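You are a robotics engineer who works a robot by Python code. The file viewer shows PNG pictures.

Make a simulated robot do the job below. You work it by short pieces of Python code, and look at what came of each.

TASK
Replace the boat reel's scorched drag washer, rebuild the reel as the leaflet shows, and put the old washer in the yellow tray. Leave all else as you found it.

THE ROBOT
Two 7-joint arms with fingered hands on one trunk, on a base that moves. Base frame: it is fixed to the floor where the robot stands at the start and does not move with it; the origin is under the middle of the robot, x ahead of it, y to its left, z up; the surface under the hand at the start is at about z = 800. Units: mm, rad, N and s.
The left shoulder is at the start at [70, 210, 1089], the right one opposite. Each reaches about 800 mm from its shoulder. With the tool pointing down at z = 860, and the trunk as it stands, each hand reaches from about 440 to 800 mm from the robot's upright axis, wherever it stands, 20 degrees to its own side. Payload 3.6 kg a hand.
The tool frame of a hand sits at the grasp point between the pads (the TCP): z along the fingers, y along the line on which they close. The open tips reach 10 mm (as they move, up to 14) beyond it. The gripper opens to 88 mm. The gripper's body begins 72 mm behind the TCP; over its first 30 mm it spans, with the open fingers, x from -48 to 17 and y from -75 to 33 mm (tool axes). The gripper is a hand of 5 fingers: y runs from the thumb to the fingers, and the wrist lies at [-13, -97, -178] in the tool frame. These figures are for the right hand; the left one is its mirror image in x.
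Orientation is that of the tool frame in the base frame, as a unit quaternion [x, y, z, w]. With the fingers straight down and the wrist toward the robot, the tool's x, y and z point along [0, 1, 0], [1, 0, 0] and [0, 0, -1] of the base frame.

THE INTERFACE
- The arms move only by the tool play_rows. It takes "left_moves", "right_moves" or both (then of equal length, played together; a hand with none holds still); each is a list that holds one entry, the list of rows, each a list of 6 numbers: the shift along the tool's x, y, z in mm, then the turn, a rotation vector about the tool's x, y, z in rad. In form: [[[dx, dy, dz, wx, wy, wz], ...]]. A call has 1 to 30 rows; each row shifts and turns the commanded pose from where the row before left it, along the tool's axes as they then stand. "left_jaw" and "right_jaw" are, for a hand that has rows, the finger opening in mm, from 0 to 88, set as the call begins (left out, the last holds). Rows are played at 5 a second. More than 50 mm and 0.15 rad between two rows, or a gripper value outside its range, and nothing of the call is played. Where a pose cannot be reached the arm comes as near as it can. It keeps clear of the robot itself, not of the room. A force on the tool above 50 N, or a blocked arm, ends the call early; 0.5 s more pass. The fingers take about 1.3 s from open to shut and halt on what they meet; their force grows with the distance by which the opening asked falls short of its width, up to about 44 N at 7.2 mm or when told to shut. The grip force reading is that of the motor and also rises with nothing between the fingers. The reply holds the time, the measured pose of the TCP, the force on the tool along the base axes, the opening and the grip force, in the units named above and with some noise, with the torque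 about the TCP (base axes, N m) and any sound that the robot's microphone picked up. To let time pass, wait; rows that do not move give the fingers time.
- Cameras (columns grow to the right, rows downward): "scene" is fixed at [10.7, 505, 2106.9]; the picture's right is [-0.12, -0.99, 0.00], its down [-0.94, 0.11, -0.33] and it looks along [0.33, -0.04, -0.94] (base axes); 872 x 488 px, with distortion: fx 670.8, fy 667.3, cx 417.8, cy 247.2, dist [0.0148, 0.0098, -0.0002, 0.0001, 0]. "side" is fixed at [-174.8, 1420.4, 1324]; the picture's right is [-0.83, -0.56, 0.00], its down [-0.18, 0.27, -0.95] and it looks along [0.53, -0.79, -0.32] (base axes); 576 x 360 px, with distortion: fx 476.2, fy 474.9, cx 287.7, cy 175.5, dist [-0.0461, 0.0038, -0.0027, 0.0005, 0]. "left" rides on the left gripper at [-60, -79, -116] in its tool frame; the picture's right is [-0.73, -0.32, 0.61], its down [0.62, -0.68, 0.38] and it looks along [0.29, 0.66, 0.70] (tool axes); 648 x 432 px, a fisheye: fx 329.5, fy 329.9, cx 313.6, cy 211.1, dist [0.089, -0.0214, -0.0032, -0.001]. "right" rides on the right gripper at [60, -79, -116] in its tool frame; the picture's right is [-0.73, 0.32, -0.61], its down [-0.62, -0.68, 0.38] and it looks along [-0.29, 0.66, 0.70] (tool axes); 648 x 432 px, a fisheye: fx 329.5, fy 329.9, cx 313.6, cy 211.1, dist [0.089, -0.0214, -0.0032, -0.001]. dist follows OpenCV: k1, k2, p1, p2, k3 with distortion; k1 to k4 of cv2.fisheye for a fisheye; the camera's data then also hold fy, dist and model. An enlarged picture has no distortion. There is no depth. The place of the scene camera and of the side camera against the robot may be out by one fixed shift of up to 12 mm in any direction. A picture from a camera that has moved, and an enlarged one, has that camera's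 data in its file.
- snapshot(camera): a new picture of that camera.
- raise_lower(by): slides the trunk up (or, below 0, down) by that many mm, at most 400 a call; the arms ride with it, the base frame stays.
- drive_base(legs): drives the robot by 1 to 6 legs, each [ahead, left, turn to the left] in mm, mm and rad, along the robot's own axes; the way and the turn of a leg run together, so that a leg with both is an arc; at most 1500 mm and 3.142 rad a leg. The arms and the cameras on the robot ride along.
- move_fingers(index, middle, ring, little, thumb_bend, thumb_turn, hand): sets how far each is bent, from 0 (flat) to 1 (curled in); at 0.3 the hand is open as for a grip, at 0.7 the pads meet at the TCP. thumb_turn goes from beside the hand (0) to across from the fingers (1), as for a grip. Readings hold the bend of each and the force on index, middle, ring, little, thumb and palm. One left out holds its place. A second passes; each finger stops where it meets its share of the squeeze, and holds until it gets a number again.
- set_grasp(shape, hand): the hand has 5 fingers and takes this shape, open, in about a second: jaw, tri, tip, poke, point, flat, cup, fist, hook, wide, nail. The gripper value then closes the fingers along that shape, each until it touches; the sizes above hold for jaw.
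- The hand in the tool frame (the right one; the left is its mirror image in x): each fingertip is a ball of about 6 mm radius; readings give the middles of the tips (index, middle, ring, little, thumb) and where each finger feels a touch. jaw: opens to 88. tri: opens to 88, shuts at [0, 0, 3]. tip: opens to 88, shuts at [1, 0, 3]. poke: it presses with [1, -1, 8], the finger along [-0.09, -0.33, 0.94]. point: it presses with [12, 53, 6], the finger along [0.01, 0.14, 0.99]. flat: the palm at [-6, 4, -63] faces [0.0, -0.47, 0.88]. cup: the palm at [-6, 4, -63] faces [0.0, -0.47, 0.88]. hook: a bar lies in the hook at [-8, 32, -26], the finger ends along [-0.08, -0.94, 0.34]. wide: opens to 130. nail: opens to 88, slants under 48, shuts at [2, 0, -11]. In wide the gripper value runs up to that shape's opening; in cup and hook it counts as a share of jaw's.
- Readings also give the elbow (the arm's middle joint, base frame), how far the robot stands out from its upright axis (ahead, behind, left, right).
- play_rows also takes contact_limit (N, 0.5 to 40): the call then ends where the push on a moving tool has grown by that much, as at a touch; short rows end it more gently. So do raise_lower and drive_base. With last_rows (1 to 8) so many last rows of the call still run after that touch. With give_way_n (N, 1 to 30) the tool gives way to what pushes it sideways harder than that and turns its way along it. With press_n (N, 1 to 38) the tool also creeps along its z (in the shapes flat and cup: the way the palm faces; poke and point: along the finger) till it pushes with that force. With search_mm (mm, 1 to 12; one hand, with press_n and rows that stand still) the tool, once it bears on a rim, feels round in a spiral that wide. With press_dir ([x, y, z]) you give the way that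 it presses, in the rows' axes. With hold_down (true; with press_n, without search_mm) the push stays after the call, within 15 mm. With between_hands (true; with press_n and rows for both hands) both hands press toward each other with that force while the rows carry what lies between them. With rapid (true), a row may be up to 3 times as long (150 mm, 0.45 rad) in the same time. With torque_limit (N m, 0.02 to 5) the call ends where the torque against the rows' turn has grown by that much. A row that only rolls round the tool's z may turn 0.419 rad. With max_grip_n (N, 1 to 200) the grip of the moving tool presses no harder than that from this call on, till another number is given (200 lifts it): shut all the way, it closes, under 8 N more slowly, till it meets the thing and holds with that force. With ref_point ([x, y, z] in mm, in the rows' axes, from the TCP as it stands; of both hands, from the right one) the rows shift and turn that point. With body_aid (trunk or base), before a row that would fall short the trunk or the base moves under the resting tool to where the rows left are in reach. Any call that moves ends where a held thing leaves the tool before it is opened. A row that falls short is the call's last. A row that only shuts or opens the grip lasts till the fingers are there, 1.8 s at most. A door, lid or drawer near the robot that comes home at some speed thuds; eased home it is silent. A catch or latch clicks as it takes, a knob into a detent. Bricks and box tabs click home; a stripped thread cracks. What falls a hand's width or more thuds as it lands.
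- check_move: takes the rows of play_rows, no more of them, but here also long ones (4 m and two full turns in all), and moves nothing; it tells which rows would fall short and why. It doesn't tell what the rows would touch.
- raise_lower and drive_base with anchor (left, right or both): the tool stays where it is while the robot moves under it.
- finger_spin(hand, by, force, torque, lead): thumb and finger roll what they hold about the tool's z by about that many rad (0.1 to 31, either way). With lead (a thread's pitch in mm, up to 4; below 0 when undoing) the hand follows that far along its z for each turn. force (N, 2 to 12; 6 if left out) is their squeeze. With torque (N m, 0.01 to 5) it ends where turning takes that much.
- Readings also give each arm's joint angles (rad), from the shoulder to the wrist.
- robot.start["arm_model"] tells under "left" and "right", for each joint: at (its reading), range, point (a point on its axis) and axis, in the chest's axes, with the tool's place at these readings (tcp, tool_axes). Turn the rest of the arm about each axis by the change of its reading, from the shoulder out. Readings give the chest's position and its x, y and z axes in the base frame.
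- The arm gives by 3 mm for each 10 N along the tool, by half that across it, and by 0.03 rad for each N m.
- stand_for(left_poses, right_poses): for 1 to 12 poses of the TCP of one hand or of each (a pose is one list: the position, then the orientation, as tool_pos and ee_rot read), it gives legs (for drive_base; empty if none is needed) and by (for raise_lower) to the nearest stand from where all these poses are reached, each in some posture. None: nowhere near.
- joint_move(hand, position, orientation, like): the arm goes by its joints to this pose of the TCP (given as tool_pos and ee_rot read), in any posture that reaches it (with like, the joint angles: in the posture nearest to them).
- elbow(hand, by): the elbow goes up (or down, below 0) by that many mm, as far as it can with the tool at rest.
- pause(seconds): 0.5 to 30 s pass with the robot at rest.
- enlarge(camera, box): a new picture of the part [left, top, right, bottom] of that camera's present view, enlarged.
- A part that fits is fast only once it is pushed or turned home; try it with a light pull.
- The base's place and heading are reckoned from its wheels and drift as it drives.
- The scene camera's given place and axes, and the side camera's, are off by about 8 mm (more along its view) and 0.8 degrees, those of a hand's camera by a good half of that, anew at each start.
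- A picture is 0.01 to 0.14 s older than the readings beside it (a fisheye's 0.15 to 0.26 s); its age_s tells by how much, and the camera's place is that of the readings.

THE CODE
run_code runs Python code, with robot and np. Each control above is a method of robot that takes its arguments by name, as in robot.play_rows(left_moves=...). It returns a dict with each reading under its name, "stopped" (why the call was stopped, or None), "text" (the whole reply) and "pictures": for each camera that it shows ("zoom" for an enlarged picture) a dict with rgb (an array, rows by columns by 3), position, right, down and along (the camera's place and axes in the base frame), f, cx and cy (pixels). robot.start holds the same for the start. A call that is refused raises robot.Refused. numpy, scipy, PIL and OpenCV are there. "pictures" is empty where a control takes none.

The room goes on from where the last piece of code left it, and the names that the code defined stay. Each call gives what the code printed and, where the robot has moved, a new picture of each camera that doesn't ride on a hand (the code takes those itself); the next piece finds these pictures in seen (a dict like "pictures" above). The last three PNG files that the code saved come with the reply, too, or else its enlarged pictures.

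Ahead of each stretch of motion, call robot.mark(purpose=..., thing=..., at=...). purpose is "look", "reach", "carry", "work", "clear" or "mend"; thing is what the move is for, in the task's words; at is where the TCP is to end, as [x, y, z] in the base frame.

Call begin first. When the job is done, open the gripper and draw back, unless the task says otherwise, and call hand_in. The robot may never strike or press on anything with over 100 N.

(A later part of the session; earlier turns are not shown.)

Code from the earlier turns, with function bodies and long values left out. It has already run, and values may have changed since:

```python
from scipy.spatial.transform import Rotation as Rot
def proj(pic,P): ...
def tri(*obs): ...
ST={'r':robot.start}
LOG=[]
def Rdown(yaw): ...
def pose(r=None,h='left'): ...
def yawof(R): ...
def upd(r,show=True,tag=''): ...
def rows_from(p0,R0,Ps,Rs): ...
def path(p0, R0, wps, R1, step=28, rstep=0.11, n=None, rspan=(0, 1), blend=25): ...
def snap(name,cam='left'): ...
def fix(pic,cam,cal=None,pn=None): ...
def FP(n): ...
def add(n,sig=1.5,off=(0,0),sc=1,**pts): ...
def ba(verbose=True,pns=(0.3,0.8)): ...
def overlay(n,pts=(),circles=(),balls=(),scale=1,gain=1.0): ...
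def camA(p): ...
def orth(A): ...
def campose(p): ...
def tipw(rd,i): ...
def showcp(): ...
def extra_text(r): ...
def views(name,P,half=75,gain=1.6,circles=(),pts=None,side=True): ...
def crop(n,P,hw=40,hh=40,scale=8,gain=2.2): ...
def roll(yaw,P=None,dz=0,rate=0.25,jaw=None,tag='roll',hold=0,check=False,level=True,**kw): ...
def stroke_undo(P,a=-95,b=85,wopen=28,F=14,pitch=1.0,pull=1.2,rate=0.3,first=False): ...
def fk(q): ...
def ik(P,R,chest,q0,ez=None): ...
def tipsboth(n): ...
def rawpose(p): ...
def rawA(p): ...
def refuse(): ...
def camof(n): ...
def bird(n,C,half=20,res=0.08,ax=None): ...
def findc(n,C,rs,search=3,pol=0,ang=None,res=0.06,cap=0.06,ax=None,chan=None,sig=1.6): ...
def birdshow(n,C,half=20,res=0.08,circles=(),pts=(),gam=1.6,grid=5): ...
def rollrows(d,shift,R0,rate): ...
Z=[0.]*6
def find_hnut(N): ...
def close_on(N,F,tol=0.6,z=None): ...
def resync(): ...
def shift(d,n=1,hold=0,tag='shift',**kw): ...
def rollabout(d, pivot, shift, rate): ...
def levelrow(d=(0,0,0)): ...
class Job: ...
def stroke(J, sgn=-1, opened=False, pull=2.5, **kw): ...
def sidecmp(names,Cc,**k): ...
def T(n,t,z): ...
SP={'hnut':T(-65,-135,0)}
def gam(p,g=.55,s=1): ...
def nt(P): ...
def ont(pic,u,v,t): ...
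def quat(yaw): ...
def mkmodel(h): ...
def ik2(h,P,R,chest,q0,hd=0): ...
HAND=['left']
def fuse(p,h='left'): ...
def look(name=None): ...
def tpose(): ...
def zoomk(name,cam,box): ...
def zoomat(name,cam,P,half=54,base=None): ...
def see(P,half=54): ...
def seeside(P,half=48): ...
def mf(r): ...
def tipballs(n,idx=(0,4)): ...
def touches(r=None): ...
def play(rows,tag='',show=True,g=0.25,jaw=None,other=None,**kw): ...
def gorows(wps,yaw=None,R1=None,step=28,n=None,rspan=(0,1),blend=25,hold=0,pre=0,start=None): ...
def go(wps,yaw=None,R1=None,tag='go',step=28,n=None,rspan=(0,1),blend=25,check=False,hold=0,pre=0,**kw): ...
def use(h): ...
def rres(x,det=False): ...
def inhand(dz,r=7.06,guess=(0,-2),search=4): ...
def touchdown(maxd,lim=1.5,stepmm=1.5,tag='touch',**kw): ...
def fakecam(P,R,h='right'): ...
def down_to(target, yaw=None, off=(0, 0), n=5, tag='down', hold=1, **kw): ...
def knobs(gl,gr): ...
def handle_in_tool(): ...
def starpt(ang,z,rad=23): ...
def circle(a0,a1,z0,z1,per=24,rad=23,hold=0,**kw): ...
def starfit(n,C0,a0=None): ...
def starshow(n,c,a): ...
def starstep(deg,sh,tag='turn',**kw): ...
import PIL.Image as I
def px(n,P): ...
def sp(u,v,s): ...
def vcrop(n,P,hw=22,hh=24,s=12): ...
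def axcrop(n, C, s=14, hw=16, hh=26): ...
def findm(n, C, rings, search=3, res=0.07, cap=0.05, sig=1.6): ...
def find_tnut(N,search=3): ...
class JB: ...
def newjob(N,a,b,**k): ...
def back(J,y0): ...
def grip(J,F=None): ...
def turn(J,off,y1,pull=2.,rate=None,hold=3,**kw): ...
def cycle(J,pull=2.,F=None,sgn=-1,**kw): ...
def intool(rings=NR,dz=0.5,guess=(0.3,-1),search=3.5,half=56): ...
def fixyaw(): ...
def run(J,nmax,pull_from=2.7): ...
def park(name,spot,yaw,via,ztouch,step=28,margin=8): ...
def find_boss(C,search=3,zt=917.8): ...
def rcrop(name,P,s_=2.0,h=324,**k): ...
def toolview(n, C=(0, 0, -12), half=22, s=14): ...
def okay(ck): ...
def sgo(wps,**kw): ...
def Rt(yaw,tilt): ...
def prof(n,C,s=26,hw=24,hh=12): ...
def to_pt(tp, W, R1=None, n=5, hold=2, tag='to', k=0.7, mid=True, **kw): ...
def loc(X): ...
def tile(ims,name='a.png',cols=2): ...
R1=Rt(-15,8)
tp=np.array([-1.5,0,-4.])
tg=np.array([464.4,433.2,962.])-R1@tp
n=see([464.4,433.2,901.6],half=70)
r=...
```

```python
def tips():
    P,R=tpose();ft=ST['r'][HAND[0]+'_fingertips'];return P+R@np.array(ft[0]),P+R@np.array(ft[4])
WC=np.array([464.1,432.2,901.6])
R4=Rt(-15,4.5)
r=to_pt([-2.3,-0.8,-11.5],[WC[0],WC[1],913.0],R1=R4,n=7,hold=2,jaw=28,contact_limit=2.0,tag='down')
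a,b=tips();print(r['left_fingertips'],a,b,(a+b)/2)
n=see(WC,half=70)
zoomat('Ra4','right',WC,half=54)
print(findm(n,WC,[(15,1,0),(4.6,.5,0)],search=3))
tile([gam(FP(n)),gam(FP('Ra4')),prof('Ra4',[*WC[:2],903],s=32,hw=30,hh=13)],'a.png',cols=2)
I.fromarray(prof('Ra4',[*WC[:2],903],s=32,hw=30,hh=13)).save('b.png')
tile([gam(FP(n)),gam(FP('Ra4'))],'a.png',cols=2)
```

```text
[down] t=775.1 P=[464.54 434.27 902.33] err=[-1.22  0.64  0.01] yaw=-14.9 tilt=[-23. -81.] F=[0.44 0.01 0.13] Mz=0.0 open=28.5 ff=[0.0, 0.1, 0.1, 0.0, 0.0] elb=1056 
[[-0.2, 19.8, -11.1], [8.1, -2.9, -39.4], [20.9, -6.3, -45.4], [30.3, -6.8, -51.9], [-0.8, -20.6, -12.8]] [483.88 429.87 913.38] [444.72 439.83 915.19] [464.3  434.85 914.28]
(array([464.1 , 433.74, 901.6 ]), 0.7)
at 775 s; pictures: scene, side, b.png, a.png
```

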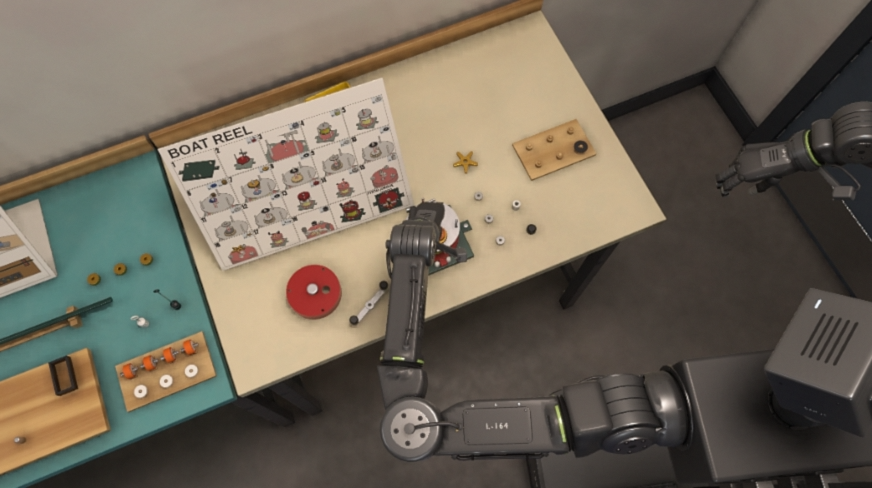

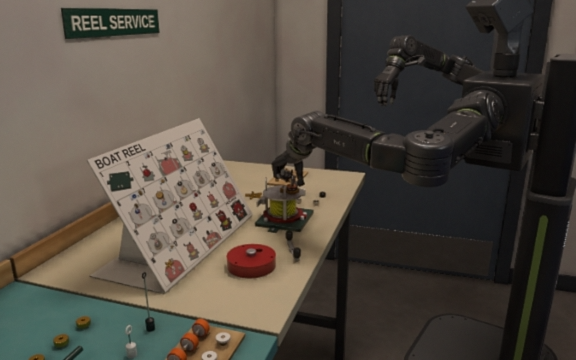

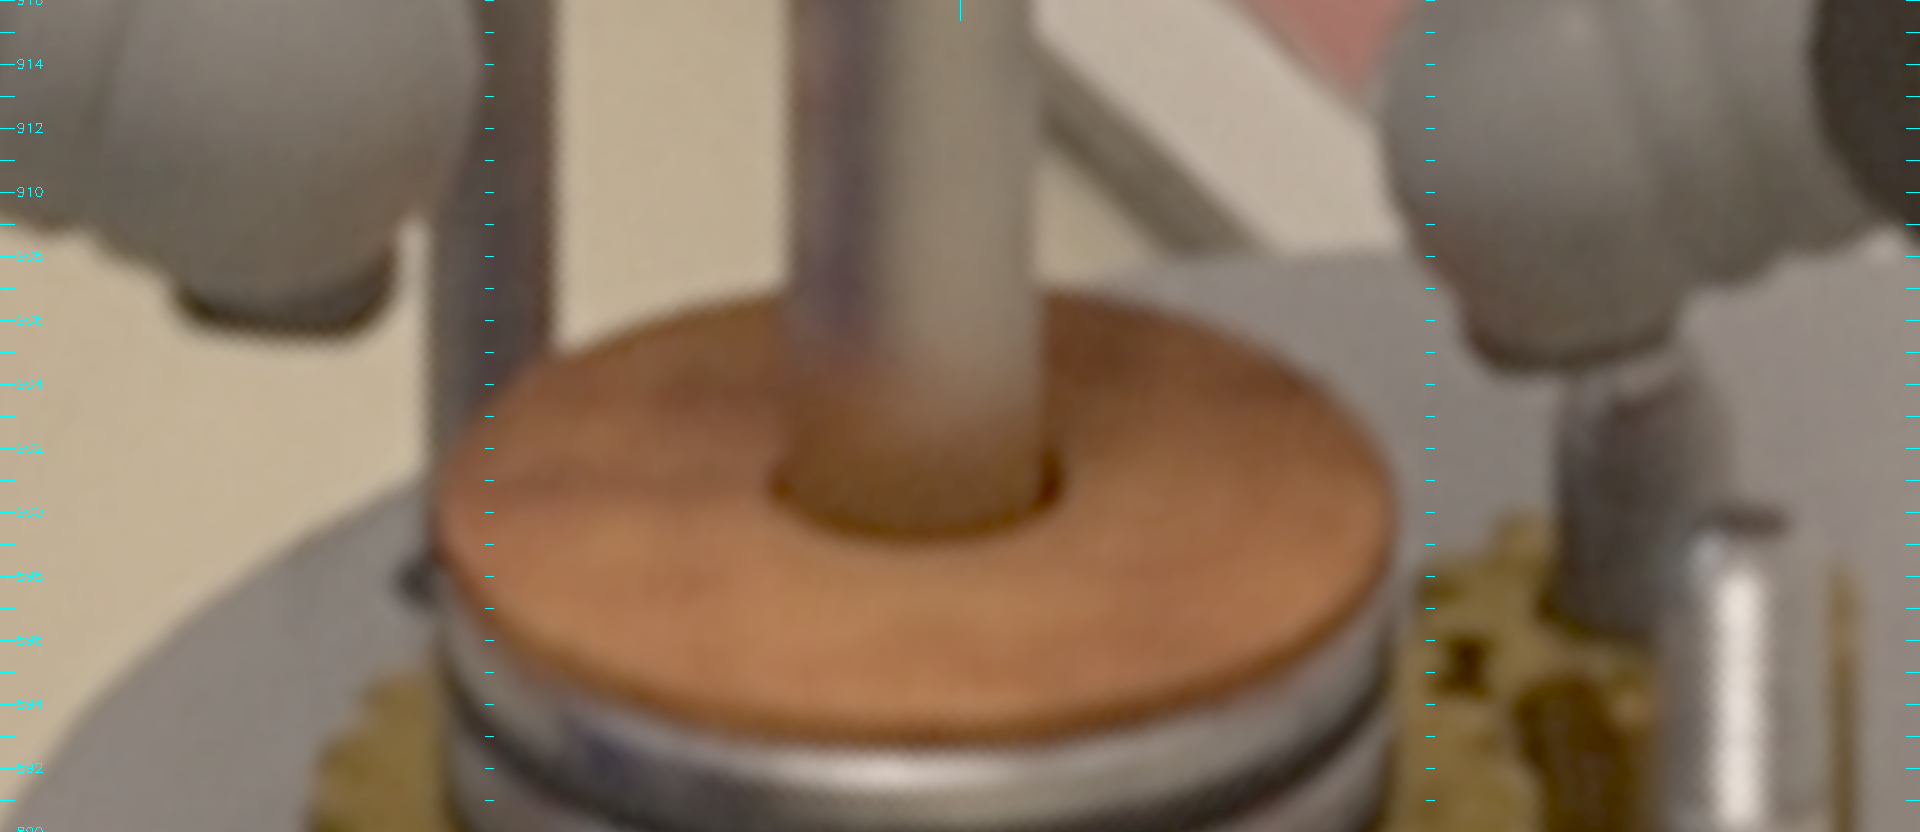

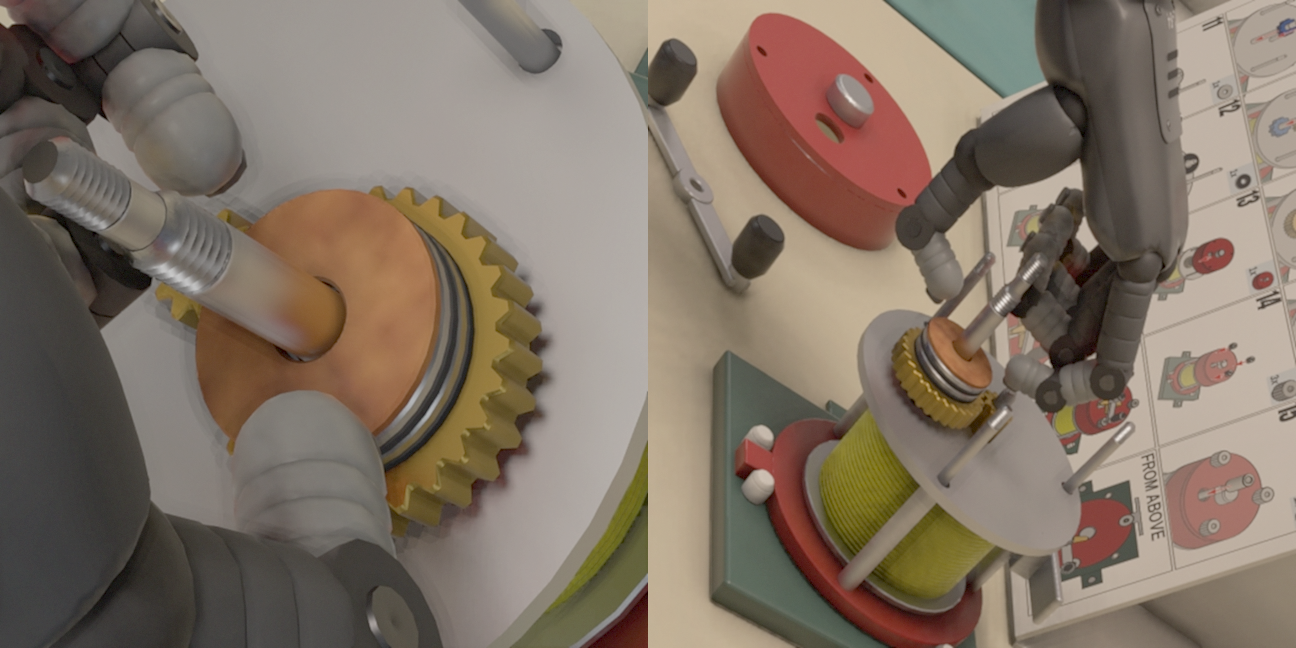

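```python
def nudge(d,rot=(0,0,0),tp=(-1,-.5,-4.5),n=2,hold=2,tag='nudge',**kw):
    # shift the tool point tp by d (base axes) and turn about it by rot (tool axes)
    c,Q=ST['cmd'];tp=np.array(tp,float);rows=[];p=c.copy();R=Q.copy();w0=c+Q@tp
    for i in range(1,n+1):
        Rn=Q@Rot.from_rotvec(np.array(rot,float)*i/n).as_matrix();pn=w0+np.array(d,float)*i/n-Rn@tp
        rows.append([*map(float,R.T@(pn-p)),*map(float,Rot.from_matrix(R.T@Rn).as_rotvec())]);p,R=pn,Rn
    return play(rows+[Z]*hold,tag=tag,**kw)
ay=np.array([np.cos(np.radians(-15)),np.sin(np.radians(-15)),0]);ax_=np.array([-ay[1],ay[0],0])
P0,R0=tpose();w0=P0+R0@[-1,-.5,-4.5]
r=nudge(-0.35*ay-0.3*ax_+[0,0,-6.5],rot=(-0.036,0,0),n=3,hold=2,contact_limit=1.5,g=0)
P,R=tpose();print('moved',P+R@[-1,-.5,-4.5]-w0,Rot.from_matrix(R0.T@R).as_rotvec())
a,b=tips();print(r['left_fingertips'],a,b,(a+b)/2)
zoomat('Ra5','right',WC,half=54)
n=see(WC,half=60)
I.fromarray(prof('Ra5',[*WC[:2],903],s=32,hw=30,hh=13)).save('b.png')
tile([gam(FP(n)),gam(FP('Ra5'))],'a.png',cols=2)
```

```text
[nudge] t=776.3 P=[464.69 433.77 894.77] err=[-0.51  0.23 -1.08] yaw=-15.0 tilt=[ 13. -87.] F=[-0.48  0.06  0.25] Mz=-0.05 open=28.5 ff=[0.1, 0.0, 0.0, 0.0, 0.0] elb=1045 
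moved [-0.02 -0.46 -7.59] [-0.04  0.    0.  ]
[[-0.2, 19.8, -11.1], [8.1, -2.9, -39.4], [20.9, -6.3, -45.4], [30.3, -6.8, -51.9], [-0.8, -20.6, -12.8]] [483.61 429.44 906.53] [444.43 439.44 906.86] [464.02 434.44 906.7 ]
at 776 s; pictures: scene, side, b.png, a.png
```

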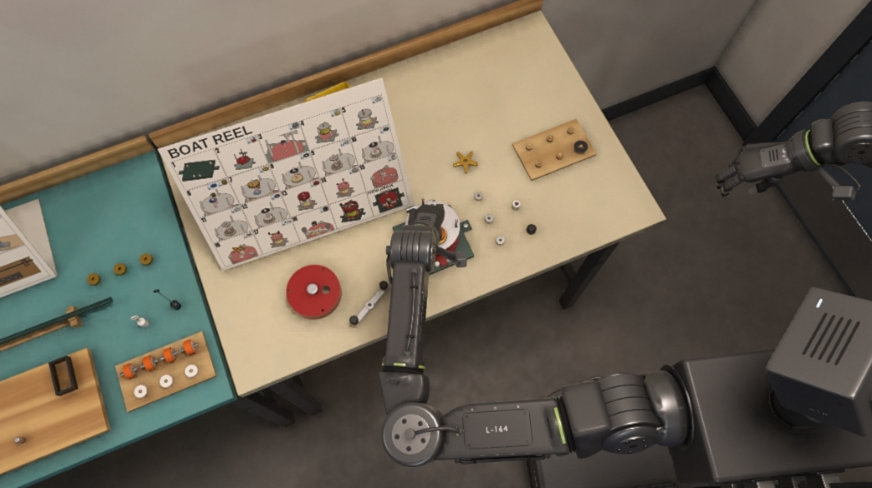

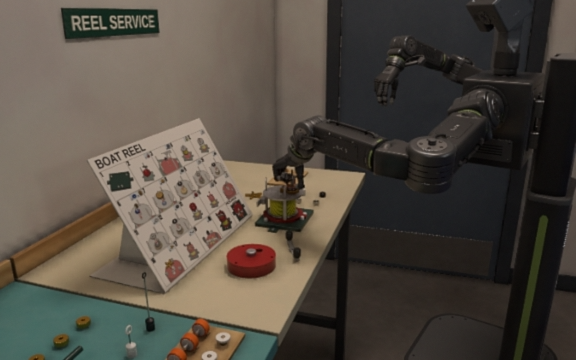

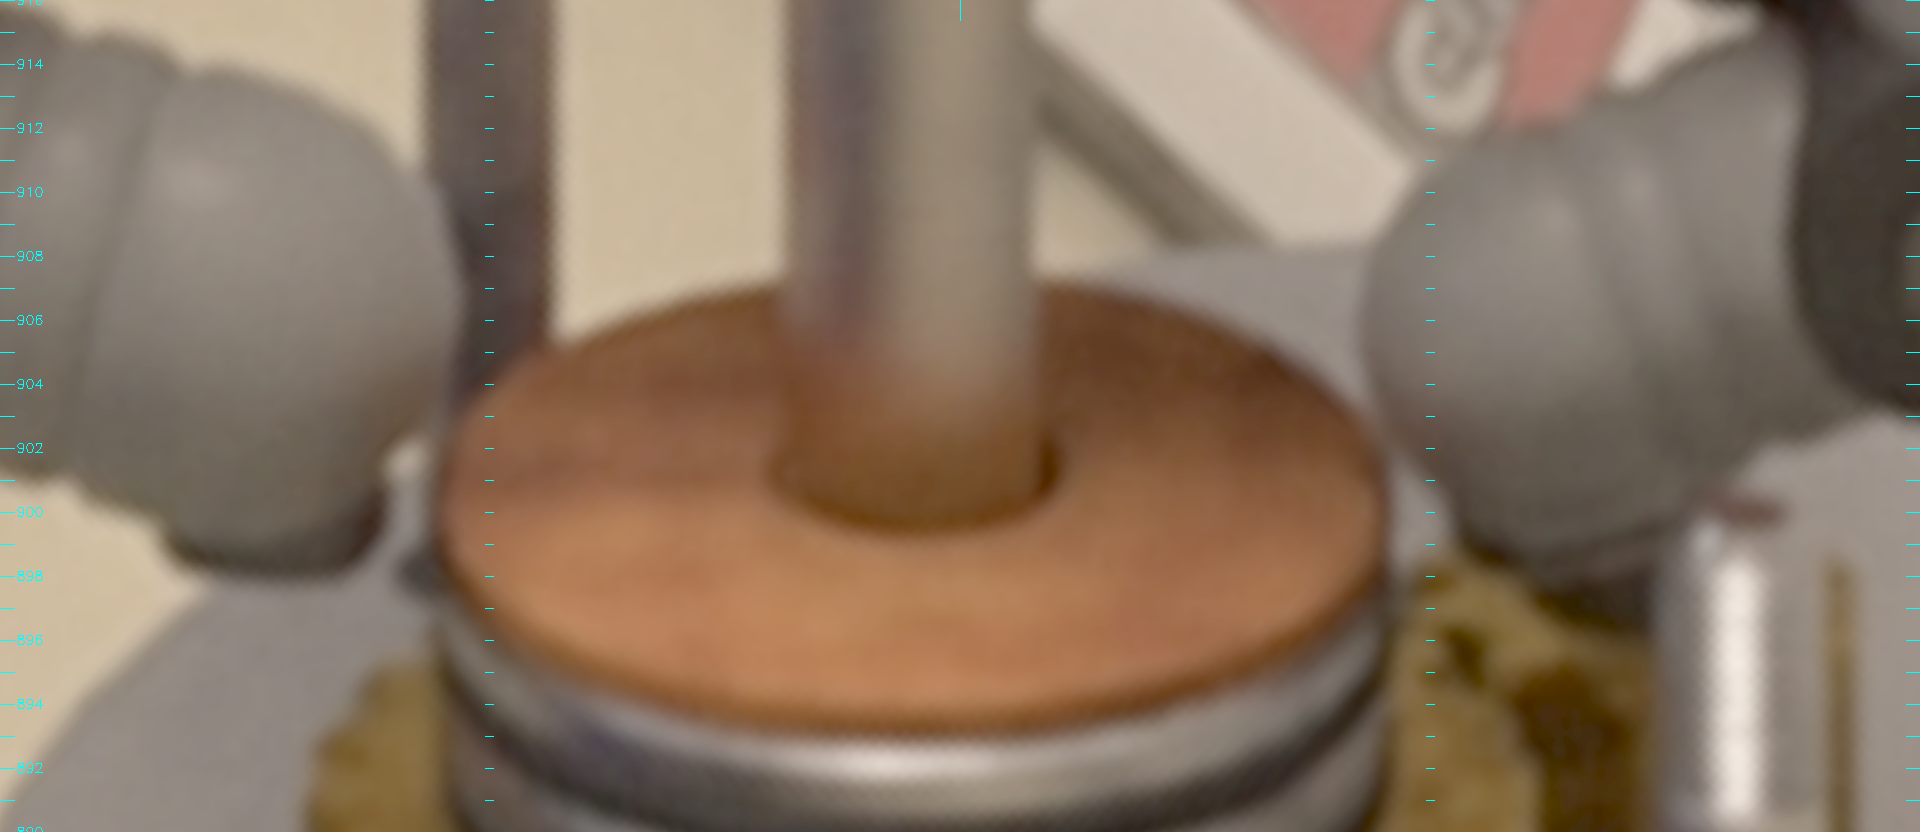

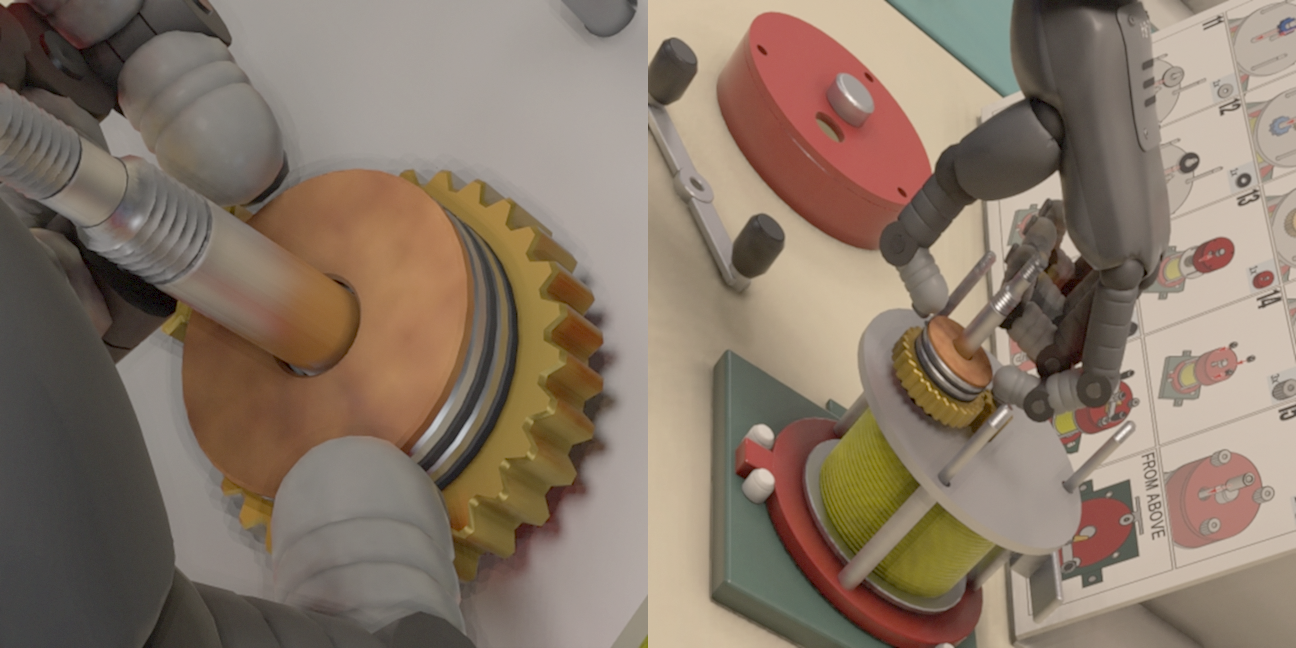

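```python
robot.mark(purpose='work',thing='scorched drag washer',at=[464.7,433.8,895.])
r=play([Z]*4,jaw=18,max_grip_n=3,tag='close',g=0)
print(r['left_fingertips'],touches(r),r['left_grip_force'])
zoomat('Ra6','right',WC,half=54)
n=see(WC,half=60)
I.fromarray(prof('Ra6',[*WC[:2],903],s=32,hw=30,hh=13)).save('b.png')
tile([gam(FP(n)),gam(FP('Ra6'))],'a.png',cols=2)
```

```text
[close] t=777.8 P=[464.94 433.32 894.75] err=[-0.25 -0.23 -1.1 ] yaw=-14.9 tilt=[ 12. -88.] F=[ 0.83 -0.06  0.85] Mz=0.01 open=19.3 ff=[0.1, 0.1, 0.0, 0.1, 0.1] elb=1045 
[[-2.2, 15.1, -10.9], [7.7, -2.2, -44.5], [21.2, -5.5, -50.9], [31.0, -6.2, -55.2], [-1.8, -16.3, -12.2]] [None, None, None, None, None] 2.6
at 779 s; pictures: scene, side, b.png, a.png
```

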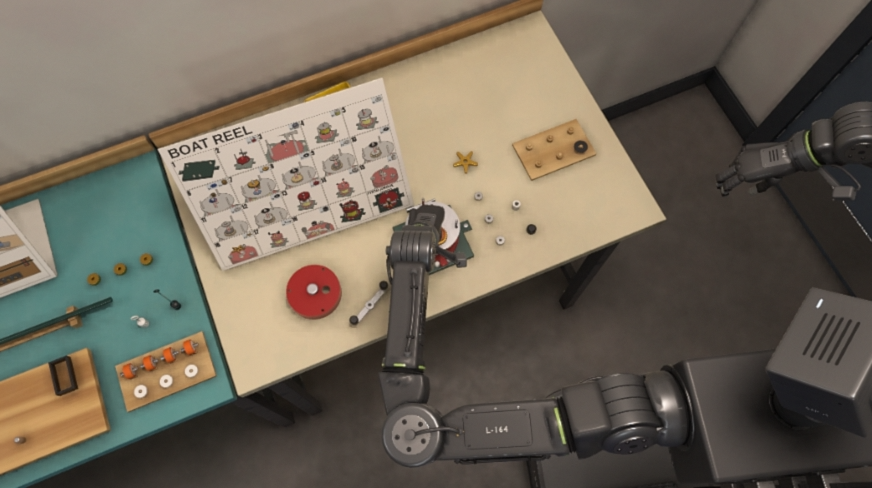

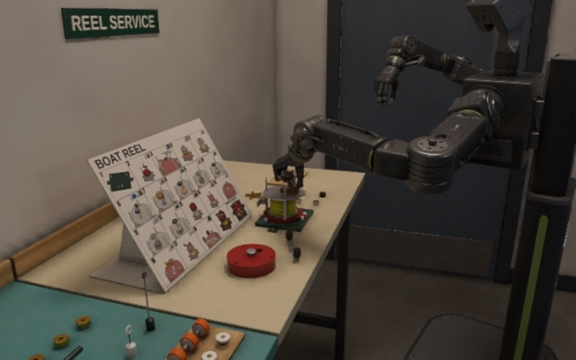

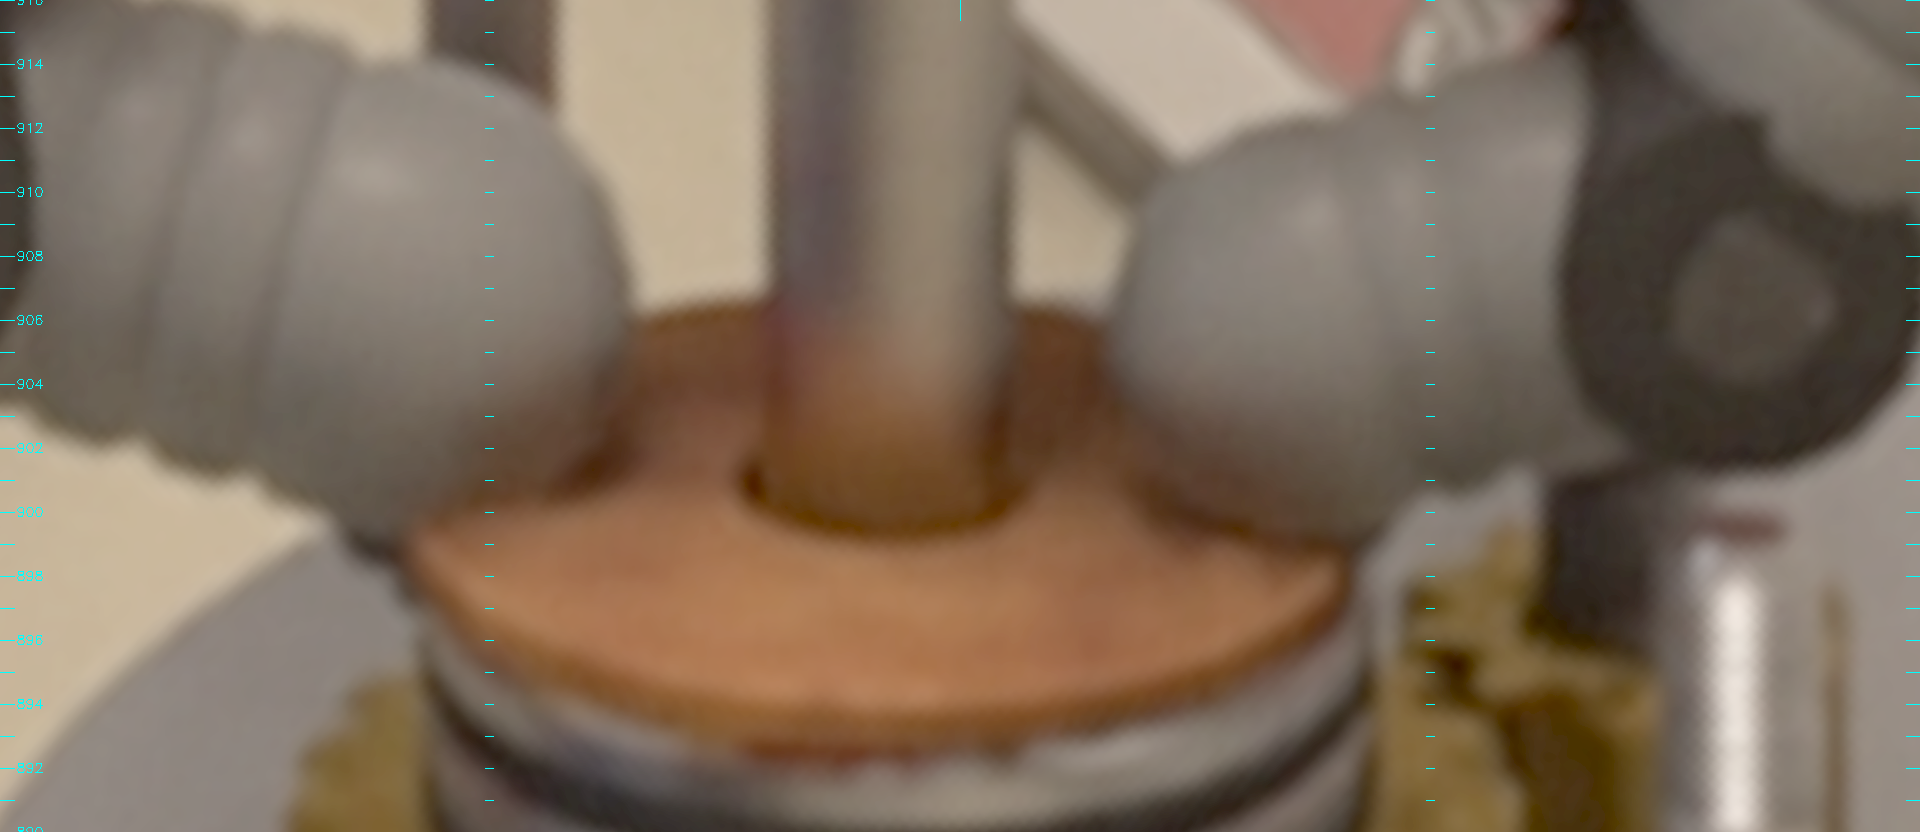

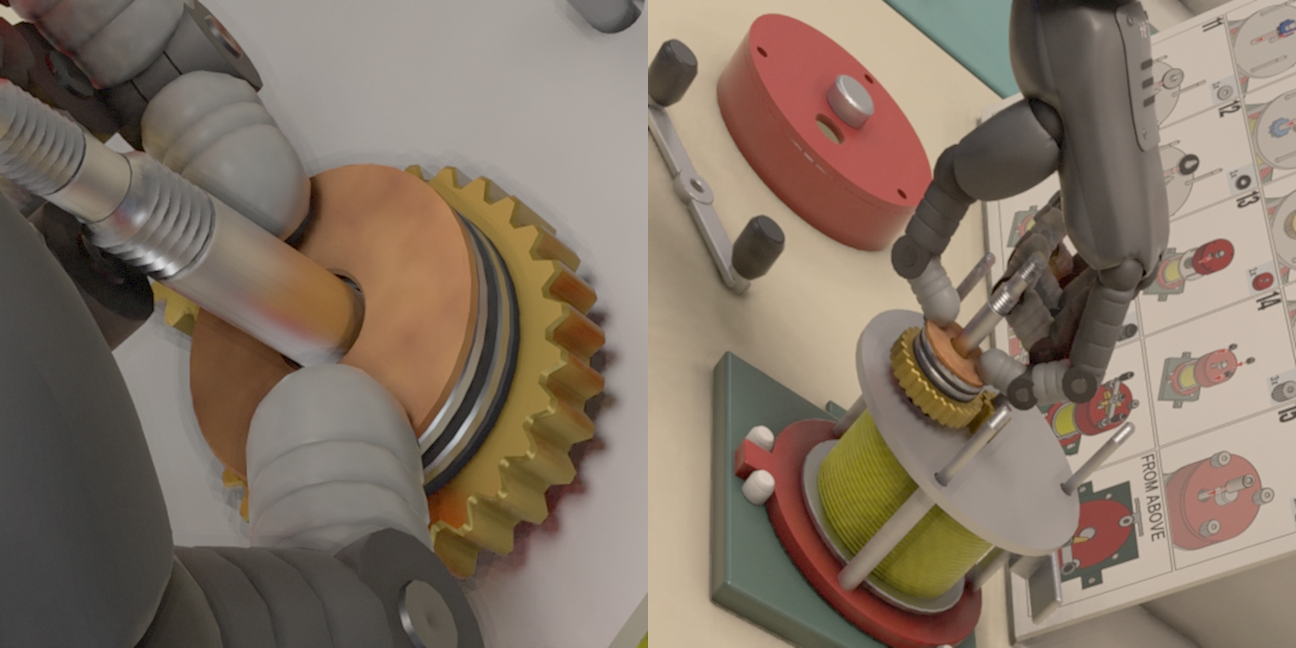

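```python
c,Q=ST['cmd']
rows=[[*map(float,Q.T@np.array([0,0,d])),0.,0.,0.] for d in (1.5,2.5,3)]+[Z,Z]
r=play(rows,tag='lift',g=0)
print(r['left_fingertips'],touches(r),r['left_grip_force'])
zoomat('Ra7','right',WC,half=54)
n=see(WC+[0,0,6],half=60)
I.fromarray(prof('Ra7',[*WC[:2],903],s=32,hw=30,hh=16)).save('b.png')
tile([gam(FP(n)),gam(FP('Ra7'))],'a.png',cols=2)
```

```text
[lift] t=779.9 P=[463.46 432.99 899.52] err=[-1.74 -0.56 -3.33] yaw=-14.9 tilt=[ 12. -88.] F=[-0.6  0.9 -0.1] Mz=0.0 open=17.7 ff=[0.0, 0.0, 0.0, 0.0, 0.0] elb=1045 ['stopped in row 4 (left hand): the held thing left the tool; the commanded pose is now the measured one']
[[-2.2, 15.1, -10.9], [6.2, -3.0, -39.8], [20.9, -6.3, -45.8], [29.8, -6.8, -52.0], [-1.4, -16.4, -9.9]] [None, None, None, None, None] 0.0
at 780 s; pictures: scene, side, b.png, a.png
```

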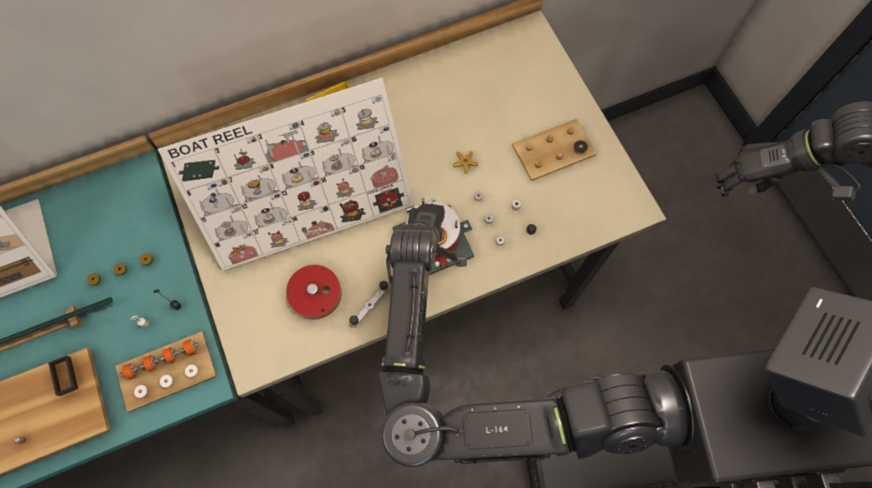

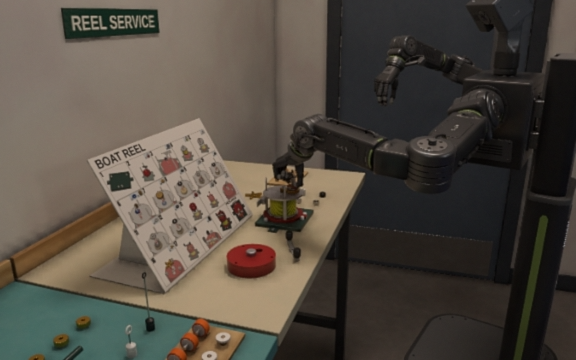

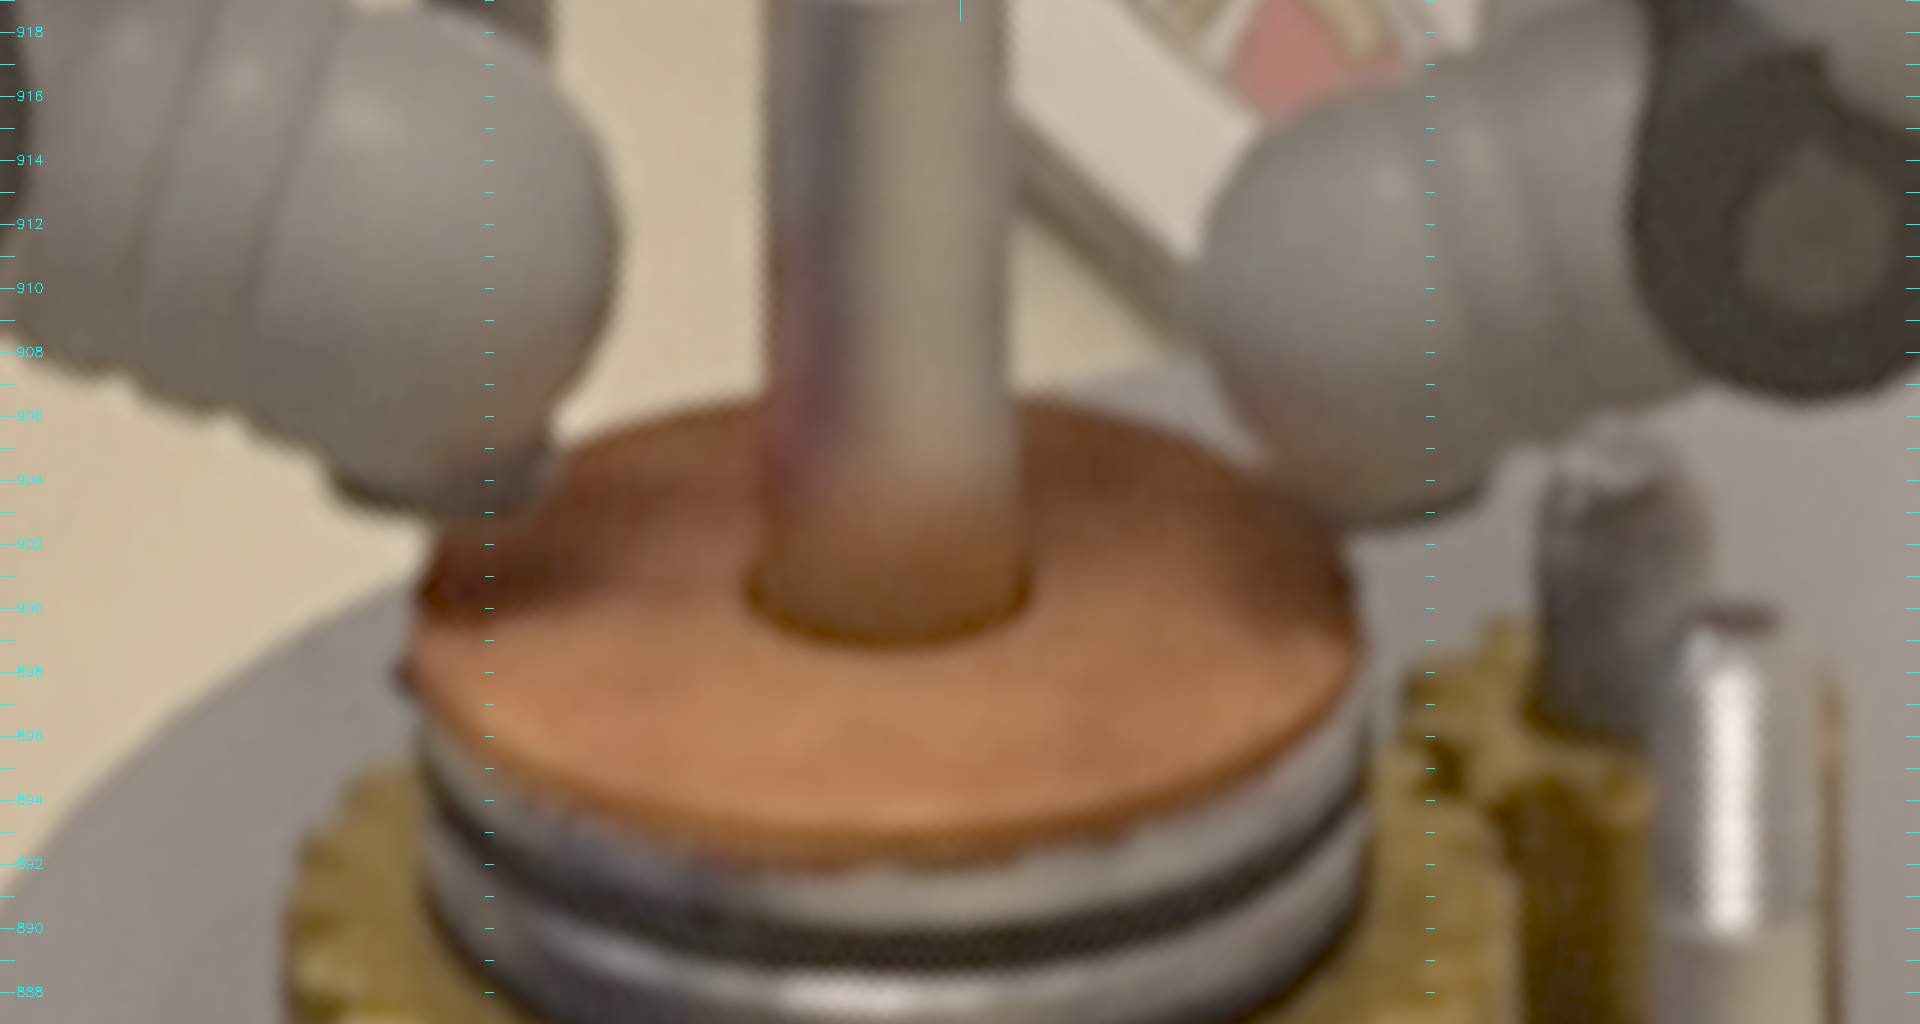

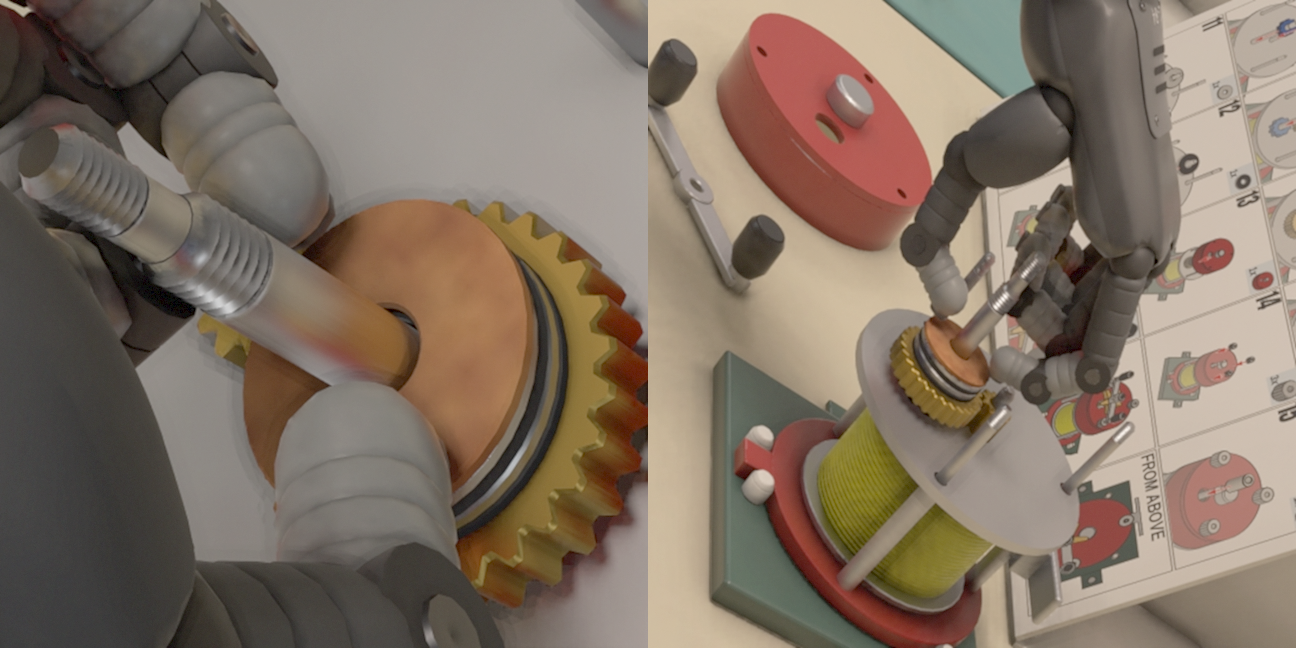

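```python
c,s=findm(n,WC,[(15,1,0),(4.6,.5,0)],search=3);print(c,s,loc(c))
robot.mark(purpose='mend',thing='scorched drag washer',at=[463.,433.,893.2])
P,R=tpose();lc=loc(c)
d=-0.7*ay+np.clip(lc[0]+1.5,-1.5,1.5)*ax_+[0,0,893.2-P[2]]
print(d)
c_,Q=ST['cmd'];rows=[Z]+[[*map(float,Q.T@d/3),0.,0.,0.]]*3+[Z,Z]
r=play(rows,jaw=28.5,tag='lower',g=0,contact_limit=1.5)
a,b=tips();print(r['left_fingertips'],a,b,(a+b)/2)
zoomat('Ra8','right',WC,half=54)
n=see(WC,half=60)
I.fromarray(prof('Ra8',[*WC[:2],901],s=32,hw=30,hh=13)).save('b.png')
tile([gam(FP(n)),gam(FP('Ra8'))],'a.png',cols=2)
```

```text
[461.62 432.24 901.6 ] 0.58 [-1.38 -1.51 -2.03]
[-0.64  0.3  -6.32]
[lower] t=781.4 P=[463.06 433.49 892.65] err=[ 0.25  0.2  -0.55] yaw=-14.9 tilt=[ 12. -89.] F=[-0.04  0.13 -0.29] Mz=-0.02 open=28.4 ff=[0.0, 0.0, 0.0, 0.1, 0.1] elb=1041 
[[-0.8, 20.4, -9.6], [6.2, -3.0, -39.8], [20.9, -6.3, -45.8], [30.7, -7.1, -51.7], [-1.2, -20.5, -11.4]] [482.44 428.33 902.99] [442.81 438.62 903.39] [462.63 433.47 903.19]
at 782 s; pictures: scene, side, b.png, a.png
```

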